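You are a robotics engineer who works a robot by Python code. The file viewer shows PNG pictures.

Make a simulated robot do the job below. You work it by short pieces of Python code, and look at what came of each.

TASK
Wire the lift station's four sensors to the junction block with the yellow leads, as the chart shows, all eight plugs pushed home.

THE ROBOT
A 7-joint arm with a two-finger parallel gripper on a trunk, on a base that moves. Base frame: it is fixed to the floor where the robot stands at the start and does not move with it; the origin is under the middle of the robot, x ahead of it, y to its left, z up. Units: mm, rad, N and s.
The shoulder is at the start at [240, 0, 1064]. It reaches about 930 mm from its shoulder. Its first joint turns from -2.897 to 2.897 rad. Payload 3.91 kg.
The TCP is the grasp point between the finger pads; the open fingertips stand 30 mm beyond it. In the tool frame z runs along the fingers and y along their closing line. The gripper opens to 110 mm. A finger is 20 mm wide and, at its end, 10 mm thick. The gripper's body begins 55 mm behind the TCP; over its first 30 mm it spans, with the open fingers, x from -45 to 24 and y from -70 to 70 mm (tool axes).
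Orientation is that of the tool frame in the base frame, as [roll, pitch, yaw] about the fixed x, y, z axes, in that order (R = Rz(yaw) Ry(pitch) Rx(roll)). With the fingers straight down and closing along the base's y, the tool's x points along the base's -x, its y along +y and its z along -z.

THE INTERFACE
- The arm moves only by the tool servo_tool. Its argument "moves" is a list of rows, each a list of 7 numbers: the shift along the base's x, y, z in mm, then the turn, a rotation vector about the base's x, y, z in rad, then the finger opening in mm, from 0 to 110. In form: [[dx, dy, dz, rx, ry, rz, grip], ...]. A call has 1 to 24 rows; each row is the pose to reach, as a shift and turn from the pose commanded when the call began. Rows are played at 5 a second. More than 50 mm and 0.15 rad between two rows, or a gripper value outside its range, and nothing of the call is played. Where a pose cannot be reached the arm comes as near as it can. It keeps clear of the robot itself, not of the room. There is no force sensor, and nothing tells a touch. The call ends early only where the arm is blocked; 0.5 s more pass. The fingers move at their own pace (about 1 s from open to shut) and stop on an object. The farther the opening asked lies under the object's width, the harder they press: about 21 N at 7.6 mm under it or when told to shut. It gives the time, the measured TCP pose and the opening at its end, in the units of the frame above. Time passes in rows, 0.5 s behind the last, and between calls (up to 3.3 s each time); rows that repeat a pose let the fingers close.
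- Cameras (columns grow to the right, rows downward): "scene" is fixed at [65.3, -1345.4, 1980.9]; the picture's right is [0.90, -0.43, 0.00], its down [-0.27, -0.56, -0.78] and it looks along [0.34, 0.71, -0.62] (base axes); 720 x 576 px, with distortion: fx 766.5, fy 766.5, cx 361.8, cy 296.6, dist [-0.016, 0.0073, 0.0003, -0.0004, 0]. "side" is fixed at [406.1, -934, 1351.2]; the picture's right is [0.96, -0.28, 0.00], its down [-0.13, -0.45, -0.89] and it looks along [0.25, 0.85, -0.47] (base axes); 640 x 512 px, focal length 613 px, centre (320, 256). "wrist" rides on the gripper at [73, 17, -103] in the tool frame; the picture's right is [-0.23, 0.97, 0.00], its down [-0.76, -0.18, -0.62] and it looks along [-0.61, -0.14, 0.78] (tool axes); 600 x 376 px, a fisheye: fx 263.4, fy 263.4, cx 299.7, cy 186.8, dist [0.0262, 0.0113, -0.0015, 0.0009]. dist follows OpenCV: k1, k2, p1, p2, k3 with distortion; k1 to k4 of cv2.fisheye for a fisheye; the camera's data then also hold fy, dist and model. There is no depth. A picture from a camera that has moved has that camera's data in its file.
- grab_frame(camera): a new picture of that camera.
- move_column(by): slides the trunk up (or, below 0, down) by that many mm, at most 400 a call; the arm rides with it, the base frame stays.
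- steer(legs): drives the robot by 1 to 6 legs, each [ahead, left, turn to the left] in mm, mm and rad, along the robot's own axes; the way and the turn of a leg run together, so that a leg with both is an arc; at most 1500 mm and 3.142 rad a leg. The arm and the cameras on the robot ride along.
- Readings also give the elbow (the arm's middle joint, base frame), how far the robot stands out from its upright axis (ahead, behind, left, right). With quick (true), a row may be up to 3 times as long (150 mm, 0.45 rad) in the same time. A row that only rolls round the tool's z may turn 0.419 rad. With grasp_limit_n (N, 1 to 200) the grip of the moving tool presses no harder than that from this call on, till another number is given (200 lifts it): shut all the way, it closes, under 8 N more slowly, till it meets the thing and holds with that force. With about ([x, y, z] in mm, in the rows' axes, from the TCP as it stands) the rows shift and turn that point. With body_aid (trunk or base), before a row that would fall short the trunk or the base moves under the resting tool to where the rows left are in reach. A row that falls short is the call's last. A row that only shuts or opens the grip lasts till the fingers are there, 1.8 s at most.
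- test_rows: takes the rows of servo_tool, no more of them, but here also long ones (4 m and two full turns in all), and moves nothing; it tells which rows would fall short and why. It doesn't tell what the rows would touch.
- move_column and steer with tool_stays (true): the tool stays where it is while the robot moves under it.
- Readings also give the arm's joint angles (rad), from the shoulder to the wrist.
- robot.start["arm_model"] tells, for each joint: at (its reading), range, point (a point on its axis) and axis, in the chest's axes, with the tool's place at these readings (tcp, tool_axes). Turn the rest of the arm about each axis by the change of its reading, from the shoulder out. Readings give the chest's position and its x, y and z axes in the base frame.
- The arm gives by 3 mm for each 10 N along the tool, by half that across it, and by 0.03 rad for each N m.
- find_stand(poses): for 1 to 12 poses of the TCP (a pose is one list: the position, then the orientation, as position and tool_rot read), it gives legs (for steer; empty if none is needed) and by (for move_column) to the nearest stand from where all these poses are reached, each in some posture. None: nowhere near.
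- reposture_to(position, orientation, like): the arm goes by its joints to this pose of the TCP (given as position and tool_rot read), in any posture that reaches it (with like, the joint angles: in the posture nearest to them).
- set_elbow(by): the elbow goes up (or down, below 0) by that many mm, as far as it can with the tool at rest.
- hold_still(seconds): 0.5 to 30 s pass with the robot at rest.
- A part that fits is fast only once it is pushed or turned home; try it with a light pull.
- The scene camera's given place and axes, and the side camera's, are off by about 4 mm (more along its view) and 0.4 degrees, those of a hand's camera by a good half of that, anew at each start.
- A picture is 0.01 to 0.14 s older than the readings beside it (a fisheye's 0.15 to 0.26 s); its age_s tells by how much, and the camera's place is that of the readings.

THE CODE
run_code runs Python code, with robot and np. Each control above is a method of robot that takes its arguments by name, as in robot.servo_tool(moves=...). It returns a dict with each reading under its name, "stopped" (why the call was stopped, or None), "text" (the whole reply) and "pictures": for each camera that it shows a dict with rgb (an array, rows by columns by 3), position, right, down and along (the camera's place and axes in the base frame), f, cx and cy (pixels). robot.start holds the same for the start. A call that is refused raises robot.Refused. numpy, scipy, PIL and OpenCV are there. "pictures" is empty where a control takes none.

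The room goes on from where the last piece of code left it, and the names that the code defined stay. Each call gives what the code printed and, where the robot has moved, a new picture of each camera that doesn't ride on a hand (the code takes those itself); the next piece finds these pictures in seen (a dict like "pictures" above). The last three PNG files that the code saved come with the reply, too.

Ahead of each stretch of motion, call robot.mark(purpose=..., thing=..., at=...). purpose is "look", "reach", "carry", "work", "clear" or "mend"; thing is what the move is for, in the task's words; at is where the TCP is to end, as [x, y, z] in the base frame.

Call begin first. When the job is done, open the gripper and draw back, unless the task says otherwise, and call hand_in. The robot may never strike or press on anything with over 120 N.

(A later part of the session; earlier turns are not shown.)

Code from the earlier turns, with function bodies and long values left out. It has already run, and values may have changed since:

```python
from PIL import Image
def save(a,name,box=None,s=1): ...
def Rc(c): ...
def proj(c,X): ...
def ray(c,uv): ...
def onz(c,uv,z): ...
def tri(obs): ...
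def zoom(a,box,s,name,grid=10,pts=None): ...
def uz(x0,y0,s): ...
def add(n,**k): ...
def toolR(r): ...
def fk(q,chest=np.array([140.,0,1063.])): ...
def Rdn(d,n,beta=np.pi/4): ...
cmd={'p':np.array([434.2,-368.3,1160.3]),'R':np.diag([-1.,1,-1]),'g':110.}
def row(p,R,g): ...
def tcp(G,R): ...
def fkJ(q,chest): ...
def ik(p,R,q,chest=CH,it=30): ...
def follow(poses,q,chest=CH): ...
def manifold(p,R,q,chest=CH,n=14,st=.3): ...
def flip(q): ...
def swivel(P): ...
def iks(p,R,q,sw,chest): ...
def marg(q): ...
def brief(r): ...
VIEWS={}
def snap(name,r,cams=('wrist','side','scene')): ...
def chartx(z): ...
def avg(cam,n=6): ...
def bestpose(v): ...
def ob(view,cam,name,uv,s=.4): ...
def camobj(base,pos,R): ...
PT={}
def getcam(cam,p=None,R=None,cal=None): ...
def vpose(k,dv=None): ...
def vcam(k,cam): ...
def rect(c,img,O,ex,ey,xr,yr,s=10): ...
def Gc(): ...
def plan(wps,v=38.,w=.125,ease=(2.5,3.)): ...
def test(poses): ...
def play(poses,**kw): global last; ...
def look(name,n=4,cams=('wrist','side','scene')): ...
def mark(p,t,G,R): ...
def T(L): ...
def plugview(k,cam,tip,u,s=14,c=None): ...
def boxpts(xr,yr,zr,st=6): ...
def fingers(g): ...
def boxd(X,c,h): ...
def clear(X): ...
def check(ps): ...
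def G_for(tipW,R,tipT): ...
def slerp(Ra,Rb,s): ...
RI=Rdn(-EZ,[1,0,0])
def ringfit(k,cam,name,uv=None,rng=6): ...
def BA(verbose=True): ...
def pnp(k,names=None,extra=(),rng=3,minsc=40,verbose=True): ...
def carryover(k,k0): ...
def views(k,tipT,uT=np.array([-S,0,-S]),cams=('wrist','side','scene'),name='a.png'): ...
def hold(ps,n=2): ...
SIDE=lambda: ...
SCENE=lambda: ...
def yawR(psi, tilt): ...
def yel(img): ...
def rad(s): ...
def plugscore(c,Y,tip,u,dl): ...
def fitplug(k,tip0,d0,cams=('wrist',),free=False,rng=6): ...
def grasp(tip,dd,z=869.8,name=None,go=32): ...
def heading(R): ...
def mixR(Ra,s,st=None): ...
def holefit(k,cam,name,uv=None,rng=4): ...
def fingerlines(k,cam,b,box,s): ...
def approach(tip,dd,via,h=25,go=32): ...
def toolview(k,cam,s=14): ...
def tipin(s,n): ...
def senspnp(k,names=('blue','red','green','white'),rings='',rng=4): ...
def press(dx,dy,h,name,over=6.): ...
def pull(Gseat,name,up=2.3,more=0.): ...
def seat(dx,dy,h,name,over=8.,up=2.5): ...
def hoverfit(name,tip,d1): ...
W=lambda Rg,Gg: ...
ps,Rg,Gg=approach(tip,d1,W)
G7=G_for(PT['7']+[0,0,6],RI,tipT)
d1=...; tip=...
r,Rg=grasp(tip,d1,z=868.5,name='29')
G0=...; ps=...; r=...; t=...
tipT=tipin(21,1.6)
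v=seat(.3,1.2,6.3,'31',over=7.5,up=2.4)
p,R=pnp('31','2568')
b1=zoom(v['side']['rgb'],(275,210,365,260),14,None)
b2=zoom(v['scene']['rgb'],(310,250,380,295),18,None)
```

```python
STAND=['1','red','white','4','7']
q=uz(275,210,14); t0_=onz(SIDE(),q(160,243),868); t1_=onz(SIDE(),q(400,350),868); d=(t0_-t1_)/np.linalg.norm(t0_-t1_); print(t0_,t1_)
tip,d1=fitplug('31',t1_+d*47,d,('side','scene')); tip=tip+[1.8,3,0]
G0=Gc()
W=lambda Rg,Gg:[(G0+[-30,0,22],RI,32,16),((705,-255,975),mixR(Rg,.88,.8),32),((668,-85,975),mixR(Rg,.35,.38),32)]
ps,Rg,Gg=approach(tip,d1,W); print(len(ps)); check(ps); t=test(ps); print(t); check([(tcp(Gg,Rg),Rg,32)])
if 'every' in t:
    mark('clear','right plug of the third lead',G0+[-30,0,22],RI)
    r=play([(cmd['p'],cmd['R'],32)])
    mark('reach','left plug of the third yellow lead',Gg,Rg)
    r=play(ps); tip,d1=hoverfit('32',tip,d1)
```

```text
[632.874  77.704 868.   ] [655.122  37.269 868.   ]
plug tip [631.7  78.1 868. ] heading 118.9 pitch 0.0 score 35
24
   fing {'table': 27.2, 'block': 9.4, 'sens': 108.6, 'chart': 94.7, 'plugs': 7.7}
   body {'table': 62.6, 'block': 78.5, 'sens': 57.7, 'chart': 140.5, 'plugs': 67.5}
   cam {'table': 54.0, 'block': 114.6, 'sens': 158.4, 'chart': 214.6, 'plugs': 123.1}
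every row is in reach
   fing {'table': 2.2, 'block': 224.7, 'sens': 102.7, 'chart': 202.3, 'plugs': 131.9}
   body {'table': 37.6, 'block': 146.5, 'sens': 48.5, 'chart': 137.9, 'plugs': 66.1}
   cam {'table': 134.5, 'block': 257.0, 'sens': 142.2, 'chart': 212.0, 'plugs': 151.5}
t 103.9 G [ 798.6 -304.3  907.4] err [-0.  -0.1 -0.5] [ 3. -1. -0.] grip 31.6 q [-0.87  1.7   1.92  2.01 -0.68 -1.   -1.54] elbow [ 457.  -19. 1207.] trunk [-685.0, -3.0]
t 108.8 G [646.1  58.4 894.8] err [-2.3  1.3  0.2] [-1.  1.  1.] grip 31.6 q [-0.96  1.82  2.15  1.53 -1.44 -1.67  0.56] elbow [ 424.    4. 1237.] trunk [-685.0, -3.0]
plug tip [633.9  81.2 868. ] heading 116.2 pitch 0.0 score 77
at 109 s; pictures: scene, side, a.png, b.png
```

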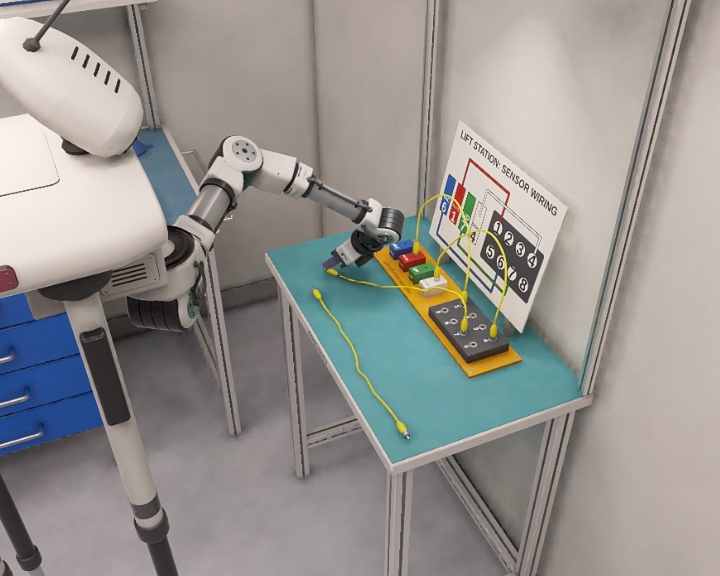

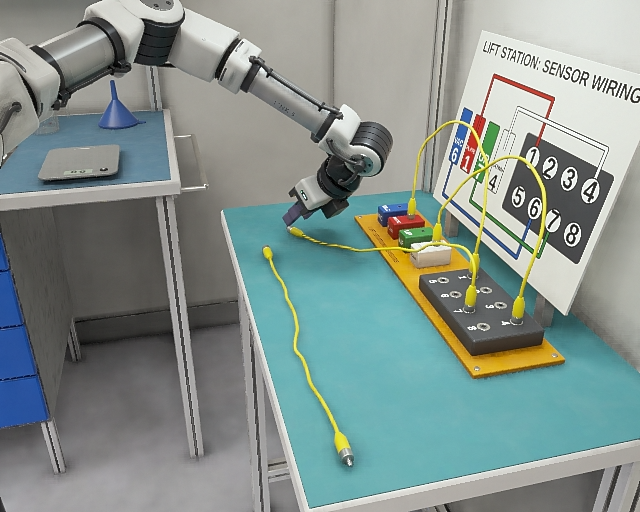

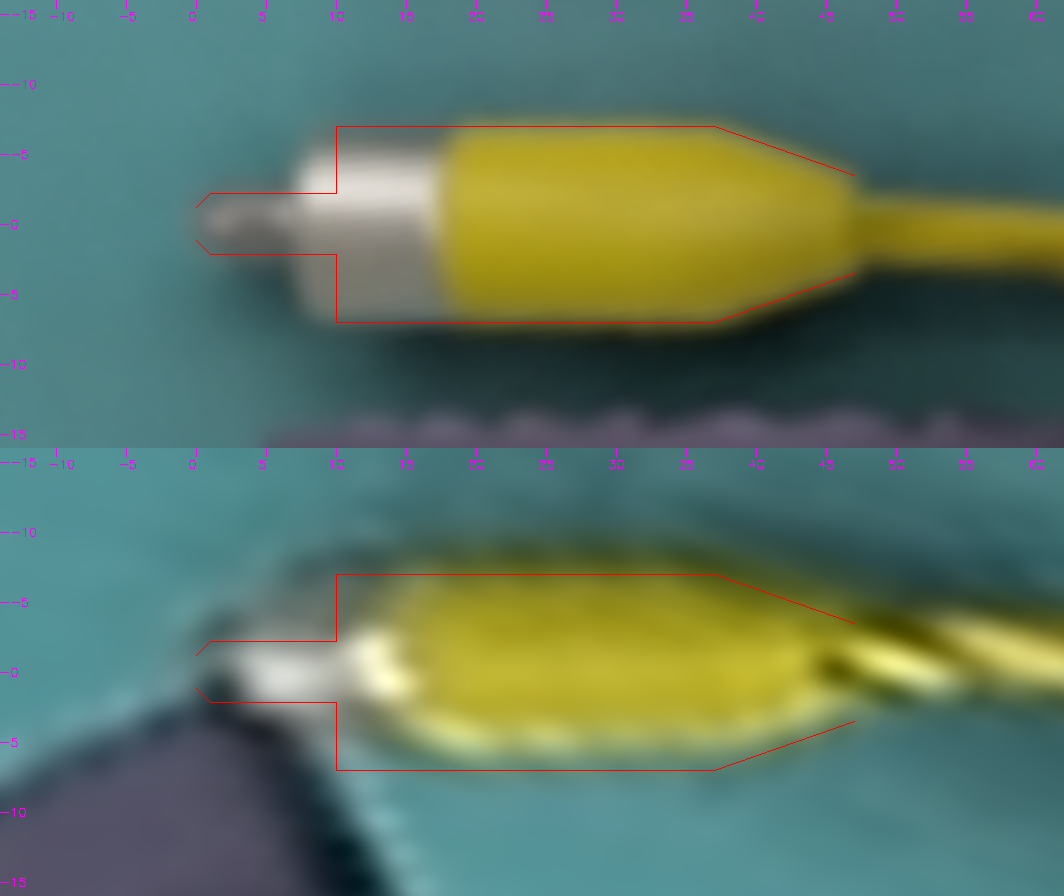

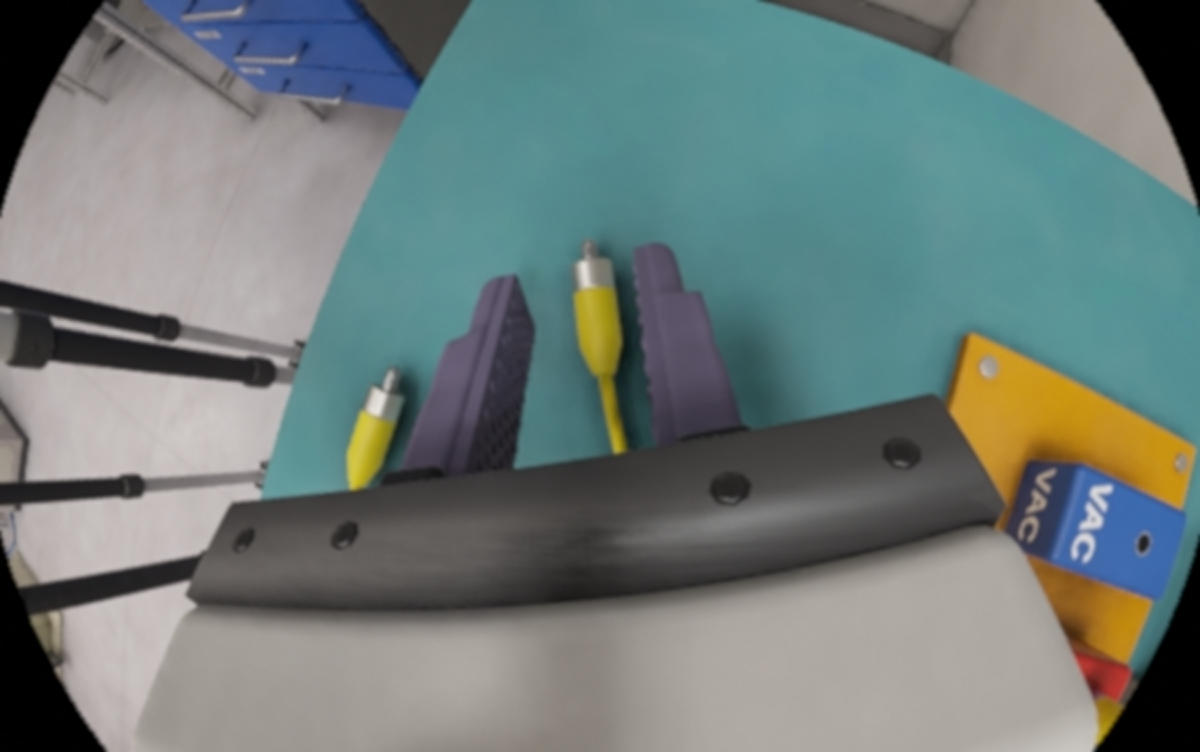

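```python
r,Rg=grasp(tip+d1*.7,d1,z=868.3,name='33')
tipT=tipin(21.7,1.4)
if 10.5<r['grip_width']<14:
    Gh=G_for(PT['green']+[0,0,6],RI,tipT); G0=Gc()
    ps=hold(plan([(G0+[0,0,14],Rg,0,7),(G0+[8,-9,66],mixR(Rg,.15,.18),0,27),((720,0,1008),mixR(Rg,.62,.62),0,32),(Gh+[-34,6,52],mixR(Rg,.95,.95),0,32),(Gh+[-3,0,16],RI,0,22),(Gh,RI,0,11)],w=.125,ease=(1.5,3)))
    print(len(ps)); check(ps); t=test(ps); print(t)
    if 'every' in t:
        mark('carry','left plug of the third lead, to the green sensor',Gh+[0,0,-16],RI)
        r=play(ps); v=look('34'); save(v['wrist']['rgb'],'b.png',s=2.5)
        p,R=senspnp('34',('blue','green'),'56'); print('tip-socket',p+R@tipT-PT['green']); views('34',tipT); Image.fromarray(toolview('34','side')).save('c.png')
```

```text
fing {'table': 0.7, 'block': 225.1, 'sens': 104.8, 'chart': 204.7, 'plugs': 130.5}
   body {'table': 36.1, 'block': 146.0, 'sens': 51.3, 'chart': 142.7, 'plugs': 69.0}
   cam {'table': 133.0, 'block': 256.5, 'sens': 142.1, 'chart': 214.4, 'plugs': 152.0}
t 111.4 G [642.9  63.  868.3] err [-0.4 -0.6 -0.6] [ 1. -0.  4.] grip 12.6 q [-0.96  1.79  2.19  1.54 -1.39 -1.62  0.56] elbow [ 427.    7. 1229.] trunk [-685.0, -3.0]
24
   fing {'table': 2.5, 'block': 115.3, 'sens': 20.6, 'chart': 63.9, 'plugs': 27.6}
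   body {'table': 37.9, 'block': 97.8, 'sens': 52.1, 'chart': 114.2, 'plugs': 70.9}
   cam {'table': 71.3, 'block': 161.2, 'sens': 110.0, 'chart': 200.2, 'plugs': 124.1}
every row is in reach
t 116.3 G [838.4 -67.  926.9] err [-0.  -1.4 -0.7] [ 0. -2.  3.] grip 12.6 q [-1.25  1.61  1.8   1.74 -1.04 -0.68 -0.78] elbow [ 345.   59. 1178.] trunk [-685.0, -3.0]
  hole blue [-0.3  1.3] 118;  hole green [-1.3  1.9] 65;  ring 5 [0.3 1.4] 56;  ring 6 [0.2 1.2] 40;
  pnp 34 rms 0.24 true-cmd [-0.2  0.2 -0.7] [-2.3 -0.9 -4.1] true-read [-0.   1.2 -0.9 -2.4  1.7 -5.8]
tip-socket [-0.208  0.044  5.286]
at 116 s; pictures: scene, side, b.png, a.png, c.png
```

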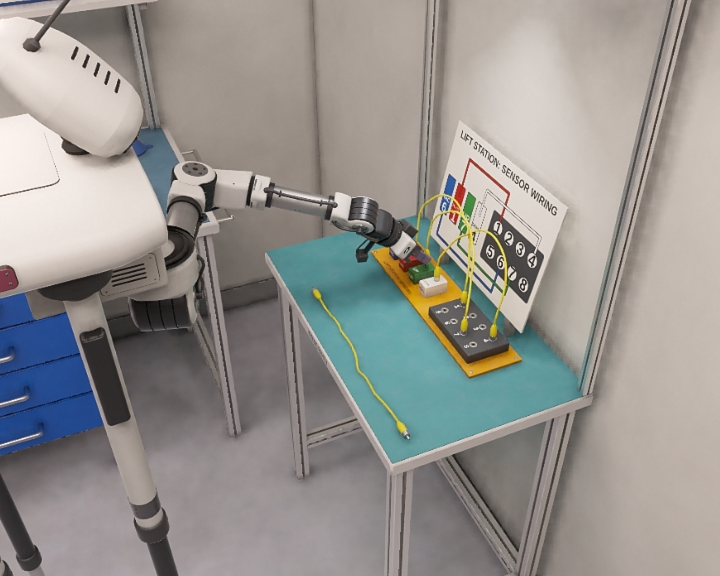

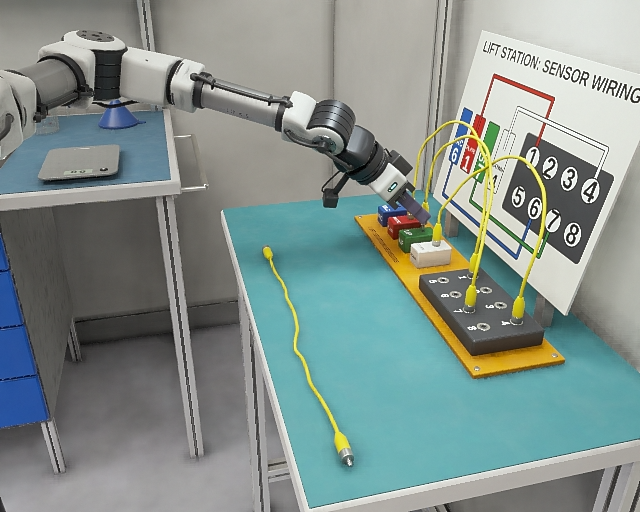

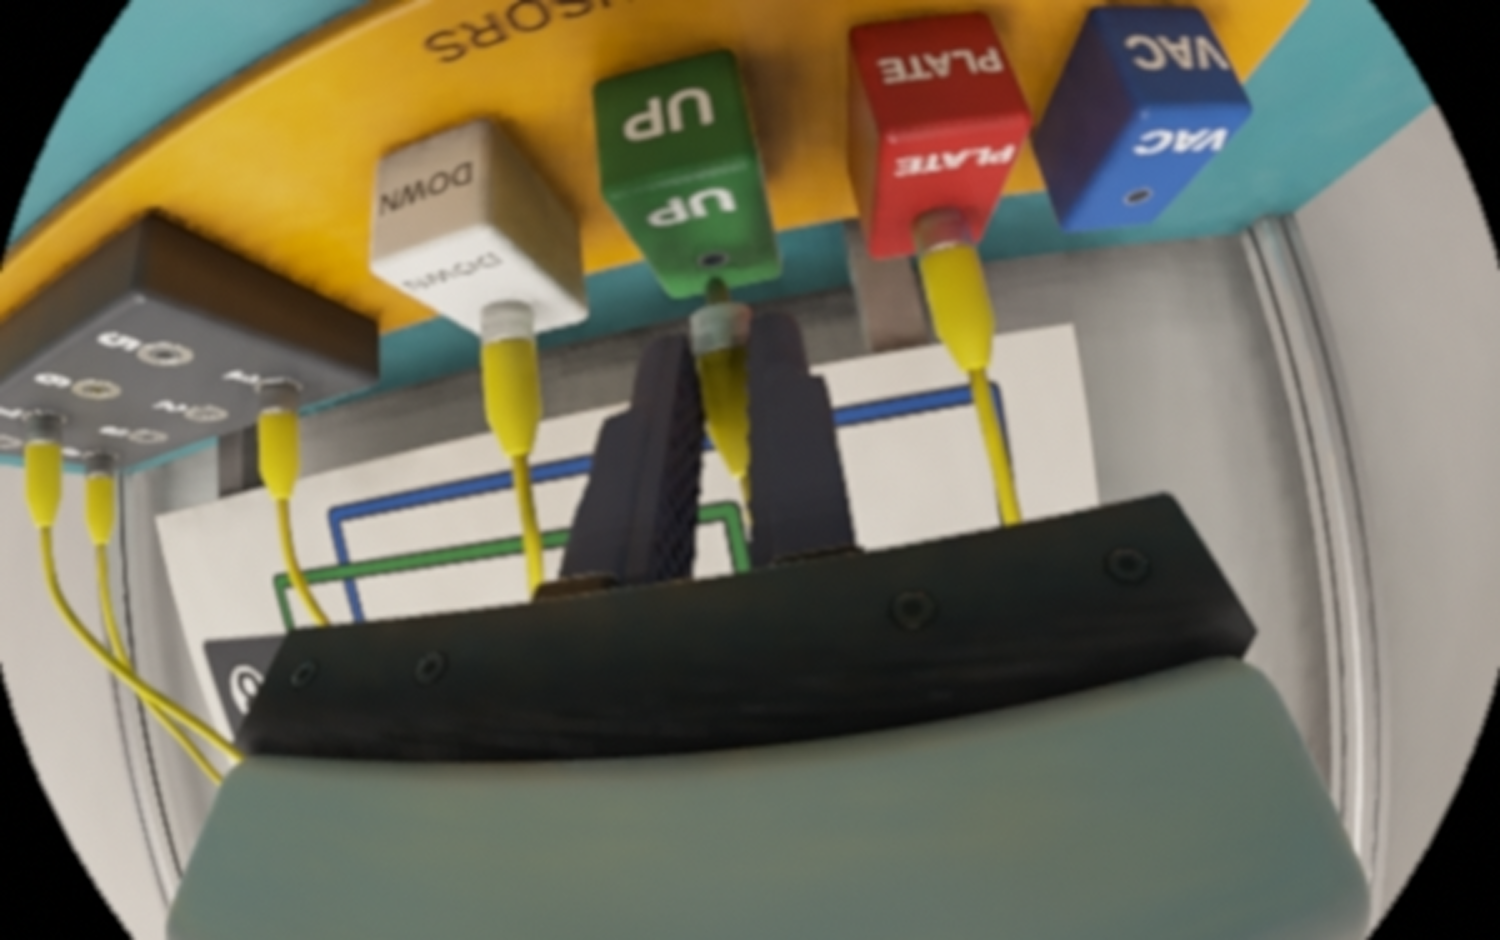

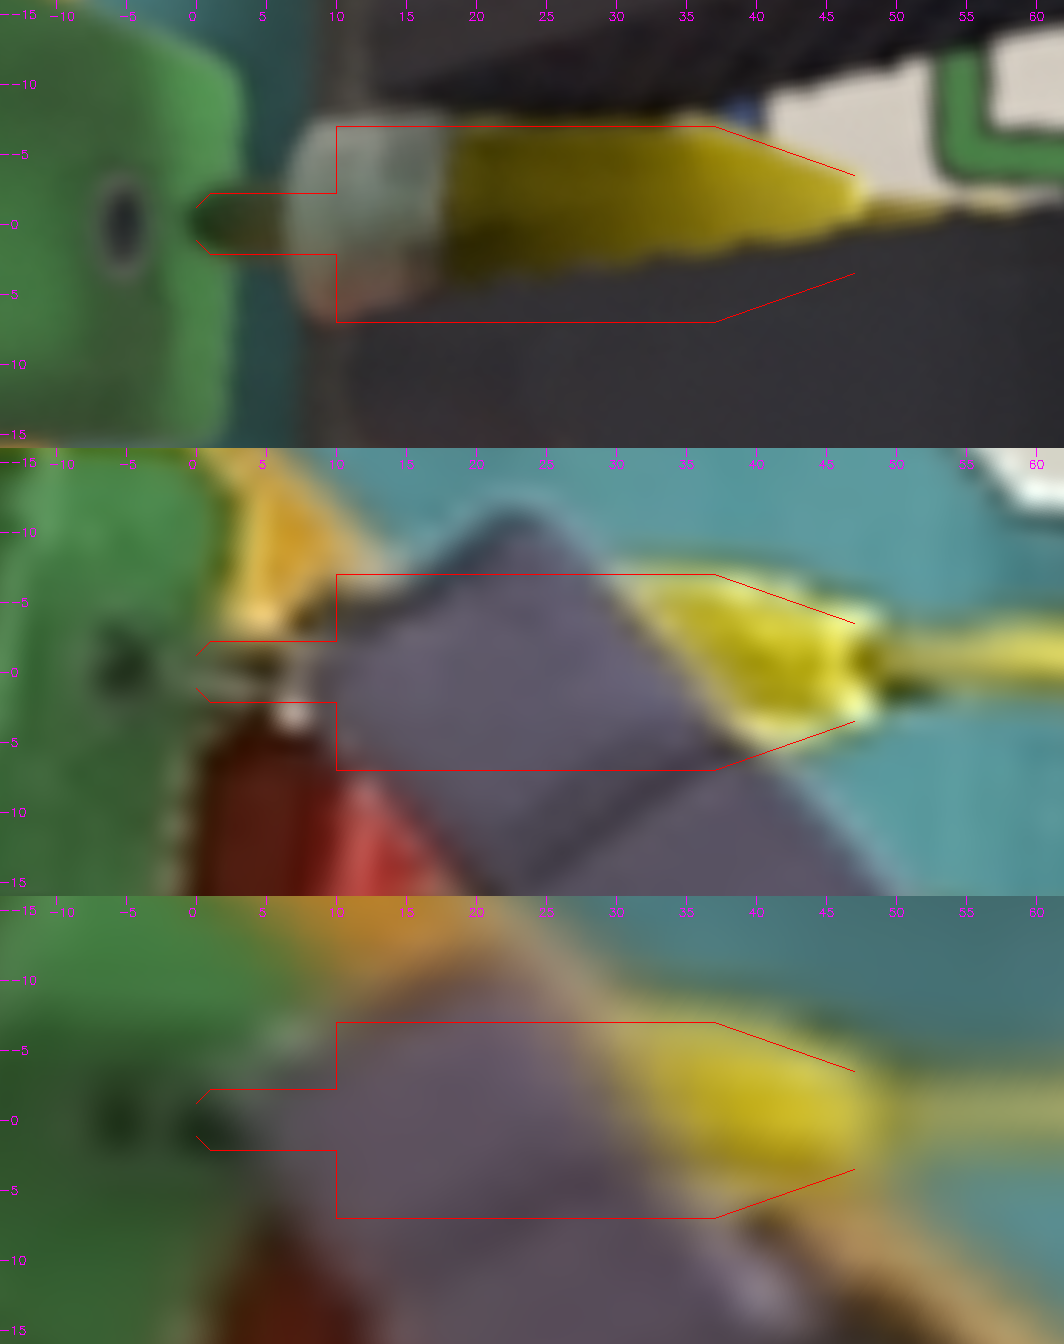

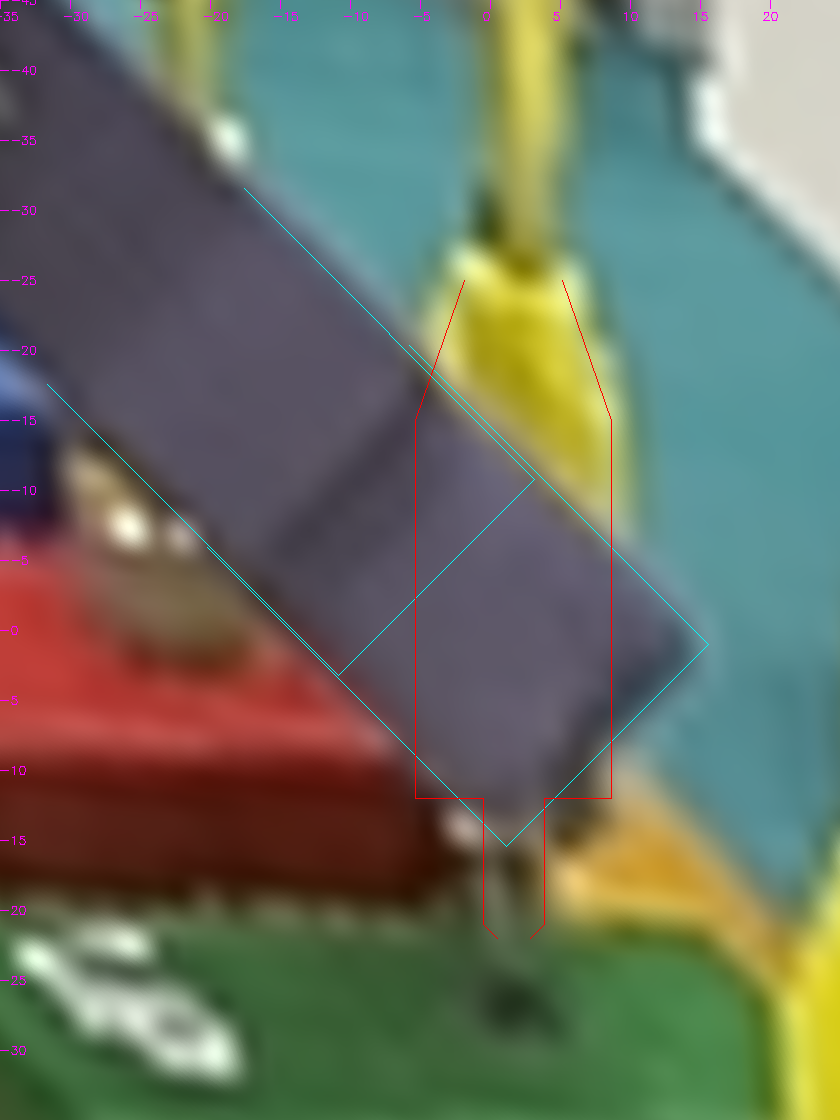

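```python
tipT=tipin(22.2,1.4)
mark('work','left plug of the third lead, into the green sensor',Gc()+[0,.1,-14.5],RI)
v=seat(0,.1,4.8,'35',over=7.5,up=2.4)
p,R=senspnp('35',('blue',),'56'); print('tip-socket',p+R@tipT-PT['green'],'pb-cmd',v['pb']-cmd['p']); views('35',tipT)
Image.fromarray(np.hstack([zoom(VIEWS[k]['wrist']['rgb'],(250,95,330,215),6,None) for k in('19','34','35')])).save('b.png')
```

```text
t 119.4 G [838.4 -66.9 914.8] err [-0.1 -0.3 -1.7] [-1.  8. -1.] grip 12.6 q [-1.25  1.59  1.82  1.72 -1.02 -0.67 -0.78] elbow [ 344.   61. 1169.] trunk [-685.0, -3.0]
  hole blue [0.4 0. ] 88;  ring 5 [-0.3  1.1] 45;  ring 6 [-0.4  0.9] 31;
  pnp 35 rms 0.03 true-cmd [ 0.1 -0.2 -3.3] [ 0.9  7.4 -0.8] true-read [ 0.3 -0.  -0.5  2.2 -0.4 -0.7]
tip-socket [ -0.228  -0.035 -10.02 ] pb-cmd [-0.23  -0.112 -2.777]
at 119 s; pictures: scene, side, a.png, b.png
```

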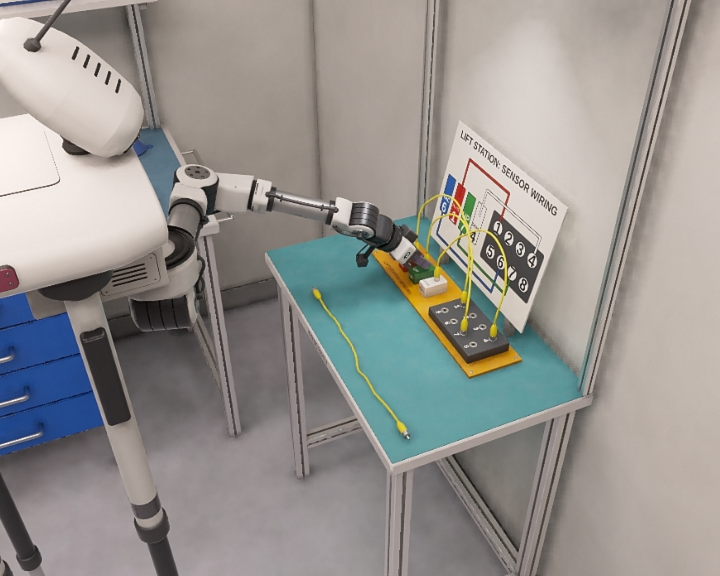

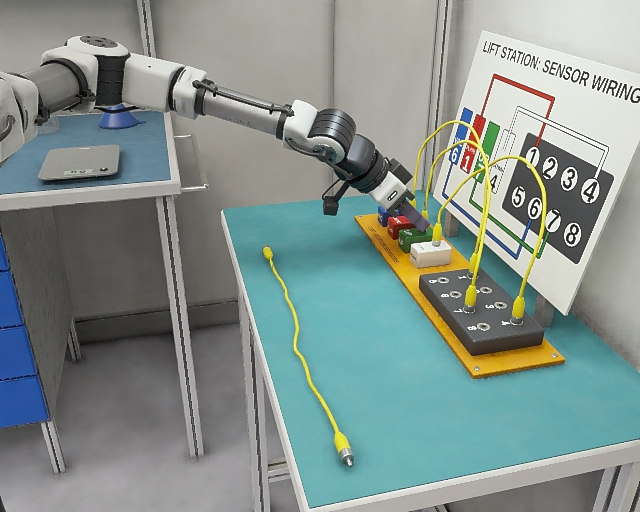

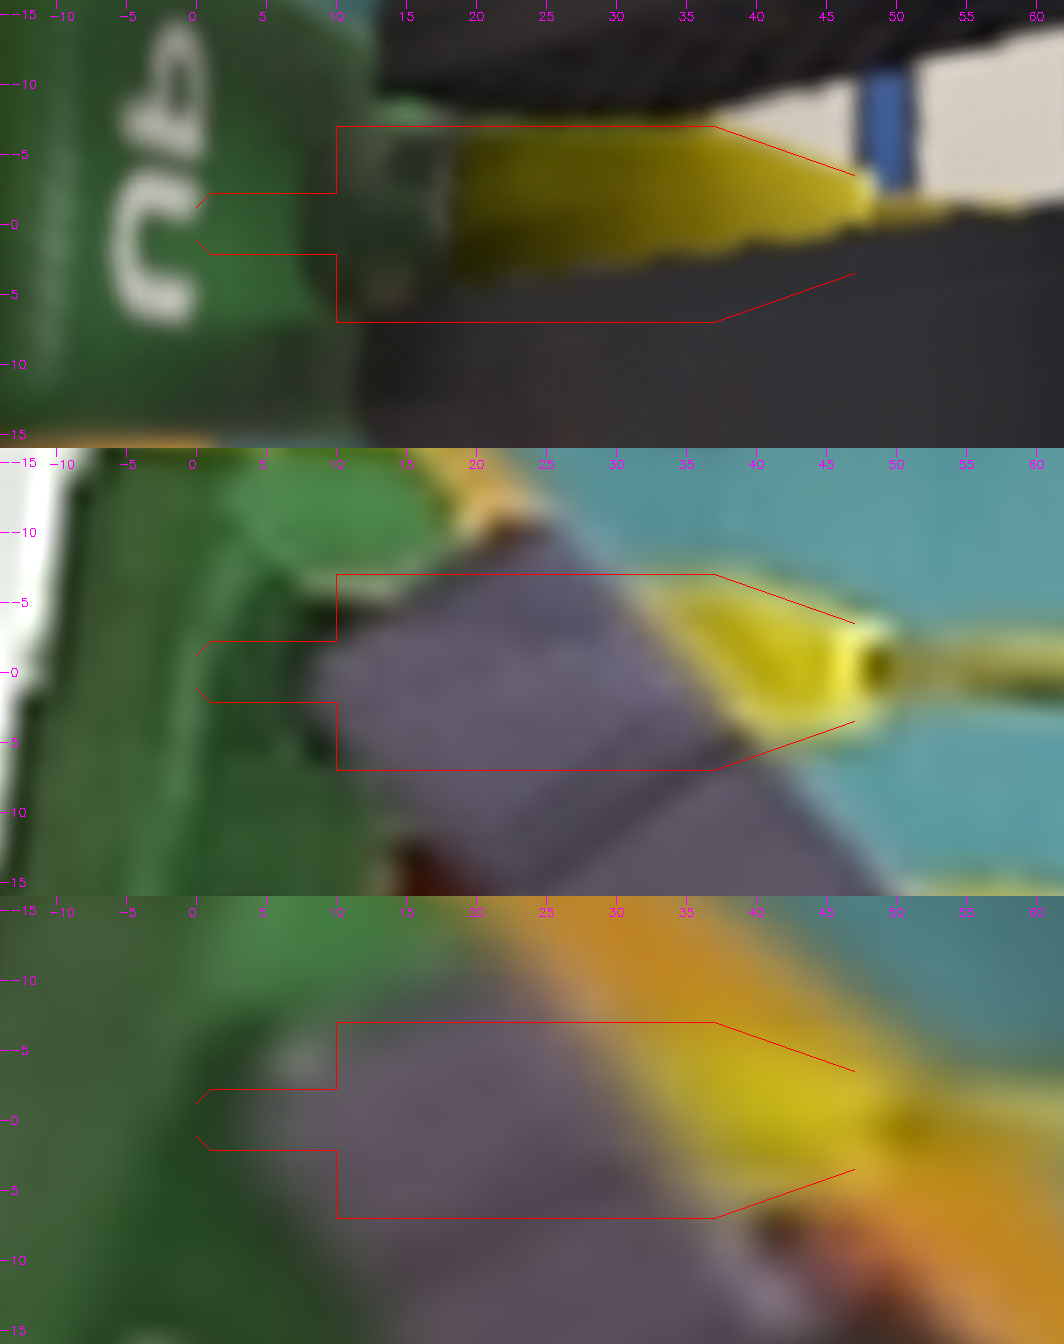

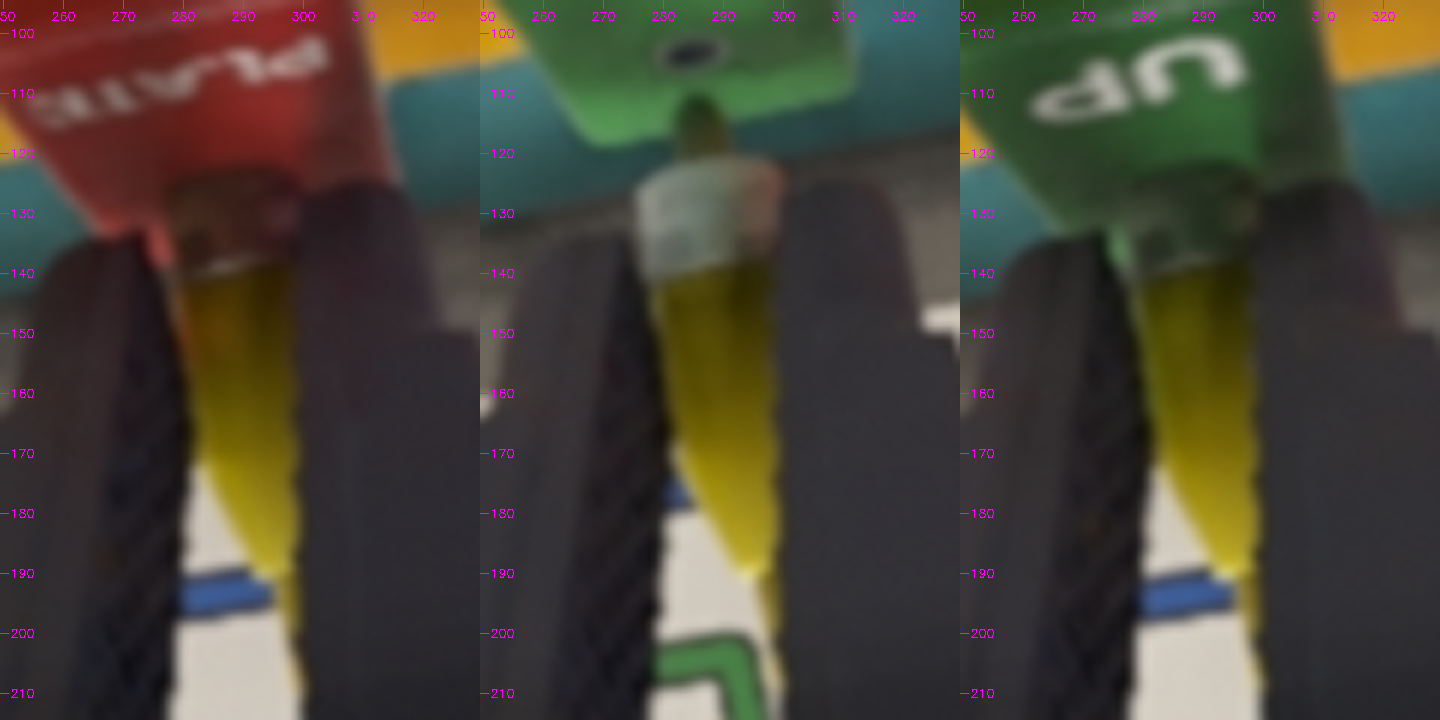

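```python
STAND=['1','red','white','4','7','green']
tip,d1=fitplug('13',PT['AL_tail']+[0,47,0],[0,1,0])
G0=Gc()
W=lambda Rg,Gg:[(G0+[-34,0,24],RI,32,16),((690,-45,962),mixR(Rg,.55),32)]
ps,Rg,Gg=approach(tip,d1,W); print(len(ps)); check(ps); t=test(ps); print(t)
Gb=G_for(PT['blue']+[0,0,6],RI,tipT)
print(T([(G0+[-30,0,22],RI),((690,-45,962),mixR(Rg,.55)),(Gg+[0,0,50],Rg),(Gg,Rg),(Gg+[16,0,60],mixR(Rg,.12,.16)),((715,25,965),mixR(Rg,.58,.62)),(Gb+[-10,0,22],RI),(Gb-[0,0,24],RI)]))
if 'every' in t:
    mark('clear','left plug of the third lead',G0+[-34,0,24],RI)
    r=play([(cmd['p'],cmd['R'],32)])
    mark('reach','left plug of the last yellow lead',Gg,Rg)
    r=play(ps); tip,d1=hoverfit('36',tip,d1)
```

```text
plug tip [582.7  20.7 868. ] heading 89.1 pitch 0.0 score 63
27
   fing {'table': 27.2, 'block': 103.2, 'sens': 11.9, 'chart': 65.7, 'plugs': 8.8}
   body {'table': 62.6, 'block': 91.8, 'sens': 75.1, 'chart': 116.3, 'plugs': 69.2}
   cam {'table': 62.6, 'block': 159.3, 'sens': 108.4, 'chart': 202.3, 'plugs': 124.9}
every row is in reach
every row is in reach
t 120.4 G [838.4 -66.9 914.8] err [ 0.3 -0.4  0.3] [-5.  2.  1.] grip 31.8 q [-1.25  1.59  1.82  1.73 -1.02 -0.67 -0.79] elbow [ 346.   59. 1170.] trunk [-685.0, -3.0]
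t 126.3 G [582.3  -5.3 894.8] err [-0.3  0.7  0.3] [ 1.  0. -1.] grip 31.8 q [-1.18  1.86  2.06  2.15 -1.09 -1.65  0.57] elbow [ 358.   45. 1254.] trunk [-685.0, -3.0]
plug tip [581.6  17.5 868. ] heading 87.6 pitch 0.0 score 83
at 126 s; pictures: scene, side, a.png, b.png
```

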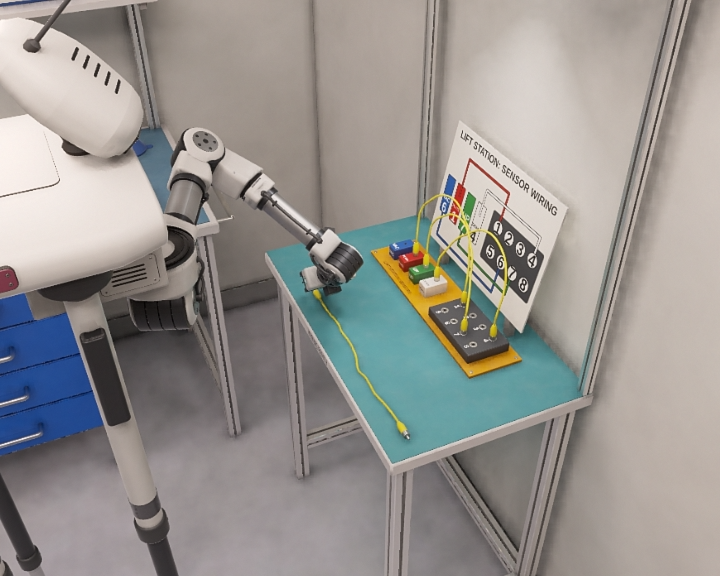

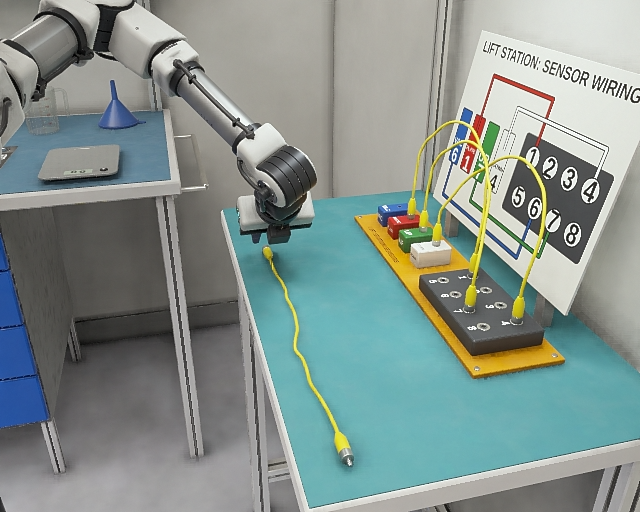

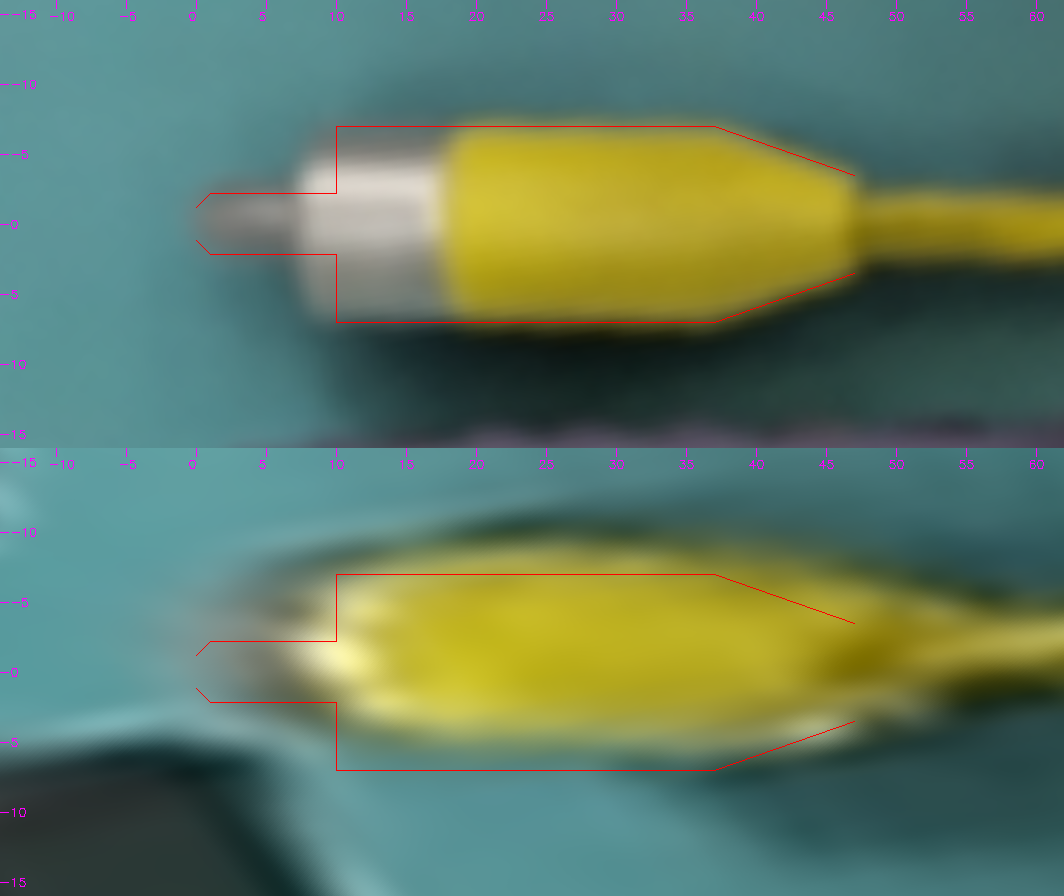

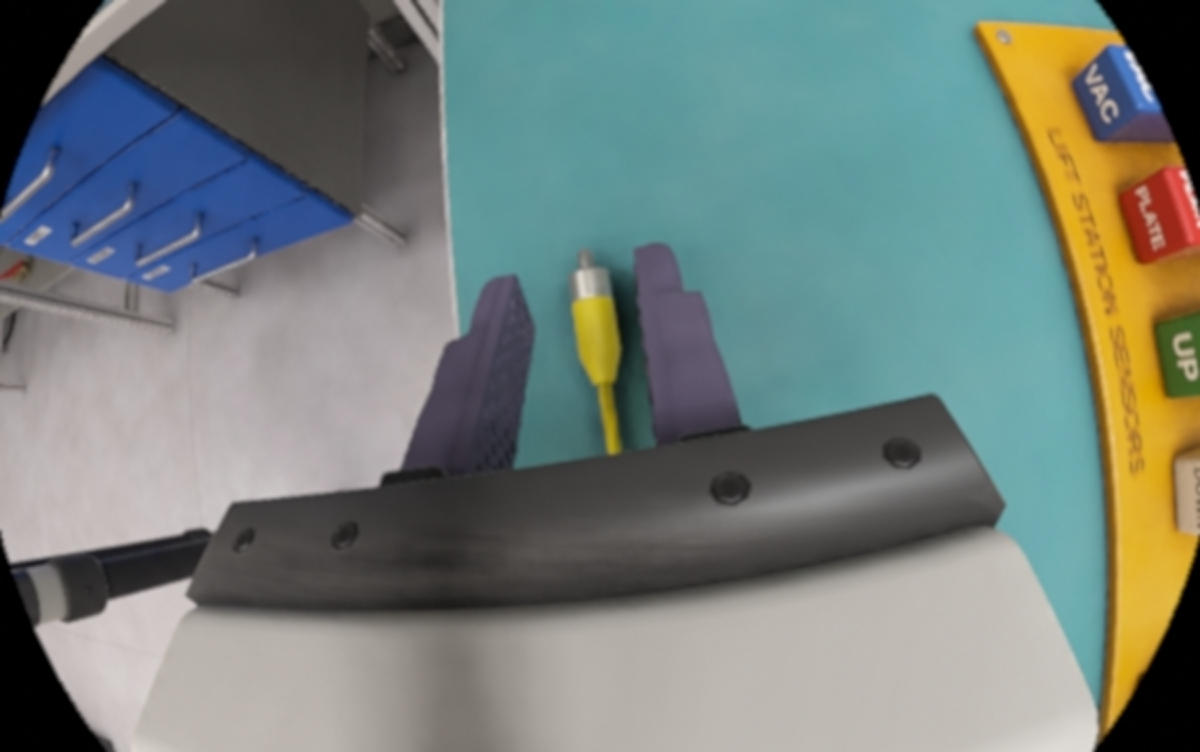

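```python
r,Rg=grasp(tip+d1*.7,d1,z=868.3,name='37')
tipT=tipin(21.7,1.4)
if 10.5<r['grip_width']<14:
    Gh=G_for(PT['blue']+[0,0,6],RI,tipT); G0=Gc()
    ps=hold(plan([(G0+[0,0,14],Rg,0,7),(G0+[18,2,58],mixR(Rg,.12,.16),0,25),((722,30,962),mixR(Rg,.58,.62),0,30),(Gh+[-12,0,20],mixR(Rg,.98,.98),0,25),(Gh,RI,0,11)],w=.135,ease=(1.5,3)))
    print(len(ps)); check(ps); t=test(ps); print(t)
    if 'every' in t:
        mark('carry','left plug of the last lead, to the blue sensor',Gh+[0,0,-16],RI)
        r=play(ps); v=look('38'); save(v['wrist']['rgb'],'b.png',s=2.5)
        p,R=senspnp('38',('blue',),''); print('tip-socket',p+R@tipT-PT['blue']); views('38',tipT); Image.fromarray(toolview('38','side')).save('c.png')
```

```text
fing {'table': 0.7, 'block': 207.9, 'sens': 188.7, 'chart': 285.2, 'plugs': 219.2}
   body {'table': 36.1, 'block': 148.9, 'sens': 152.3, 'chart': 250.5, 'plugs': 181.8}
   cam {'table': 133.0, 'block': 236.0, 'sens': 202.5, 'chart': 295.0, 'plugs': 217.9}
t 128.4 G [580.8  -2.8 868.3] err [-0.2 -0.4  0.4] [1. 0. 0.] grip 12.5 q [-1.18  1.81  2.12  2.13 -1.02 -1.63  0.56] elbow [ 363.   43. 1236.] trunk [-685.0, -3.0]
25
   fing {'table': 2.5, 'block': 215.9, 'sens': 20.6, 'chart': 63.8, 'plugs': 27.6}
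   body {'table': 37.8, 'block': 149.4, 'sens': 80.5, 'chart': 114.1, 'plugs': 72.5}
   cam {'table': 71.3, 'block': 236.9, 'sens': 110.0, 'chart': 200.1, 'plugs': 131.0}
every row is in reach
t 133.6 G [841.8  43.4 926.9] err [0.7 0.4 0.2] [-4. -2. -0.] grip 12.9 q [-1.34  1.41  1.6   1.5  -1.25 -0.76 -0.24] elbow [ 314.   68. 1111.] trunk [-685.0, -3.0]
  hole blue [-1.6  0.9] 45;
  pnp 38 rms 0.03 true-cmd [ 0.1  1.5 -0.7] [-3.6 -3.7  1.4] true-read [-0.   1.  -0.3  0.4  0.1  0.2]
tip-socket [0.284 1.366 5.361]
at 134 s; pictures: scene, side, b.png, a.png, c.png
```

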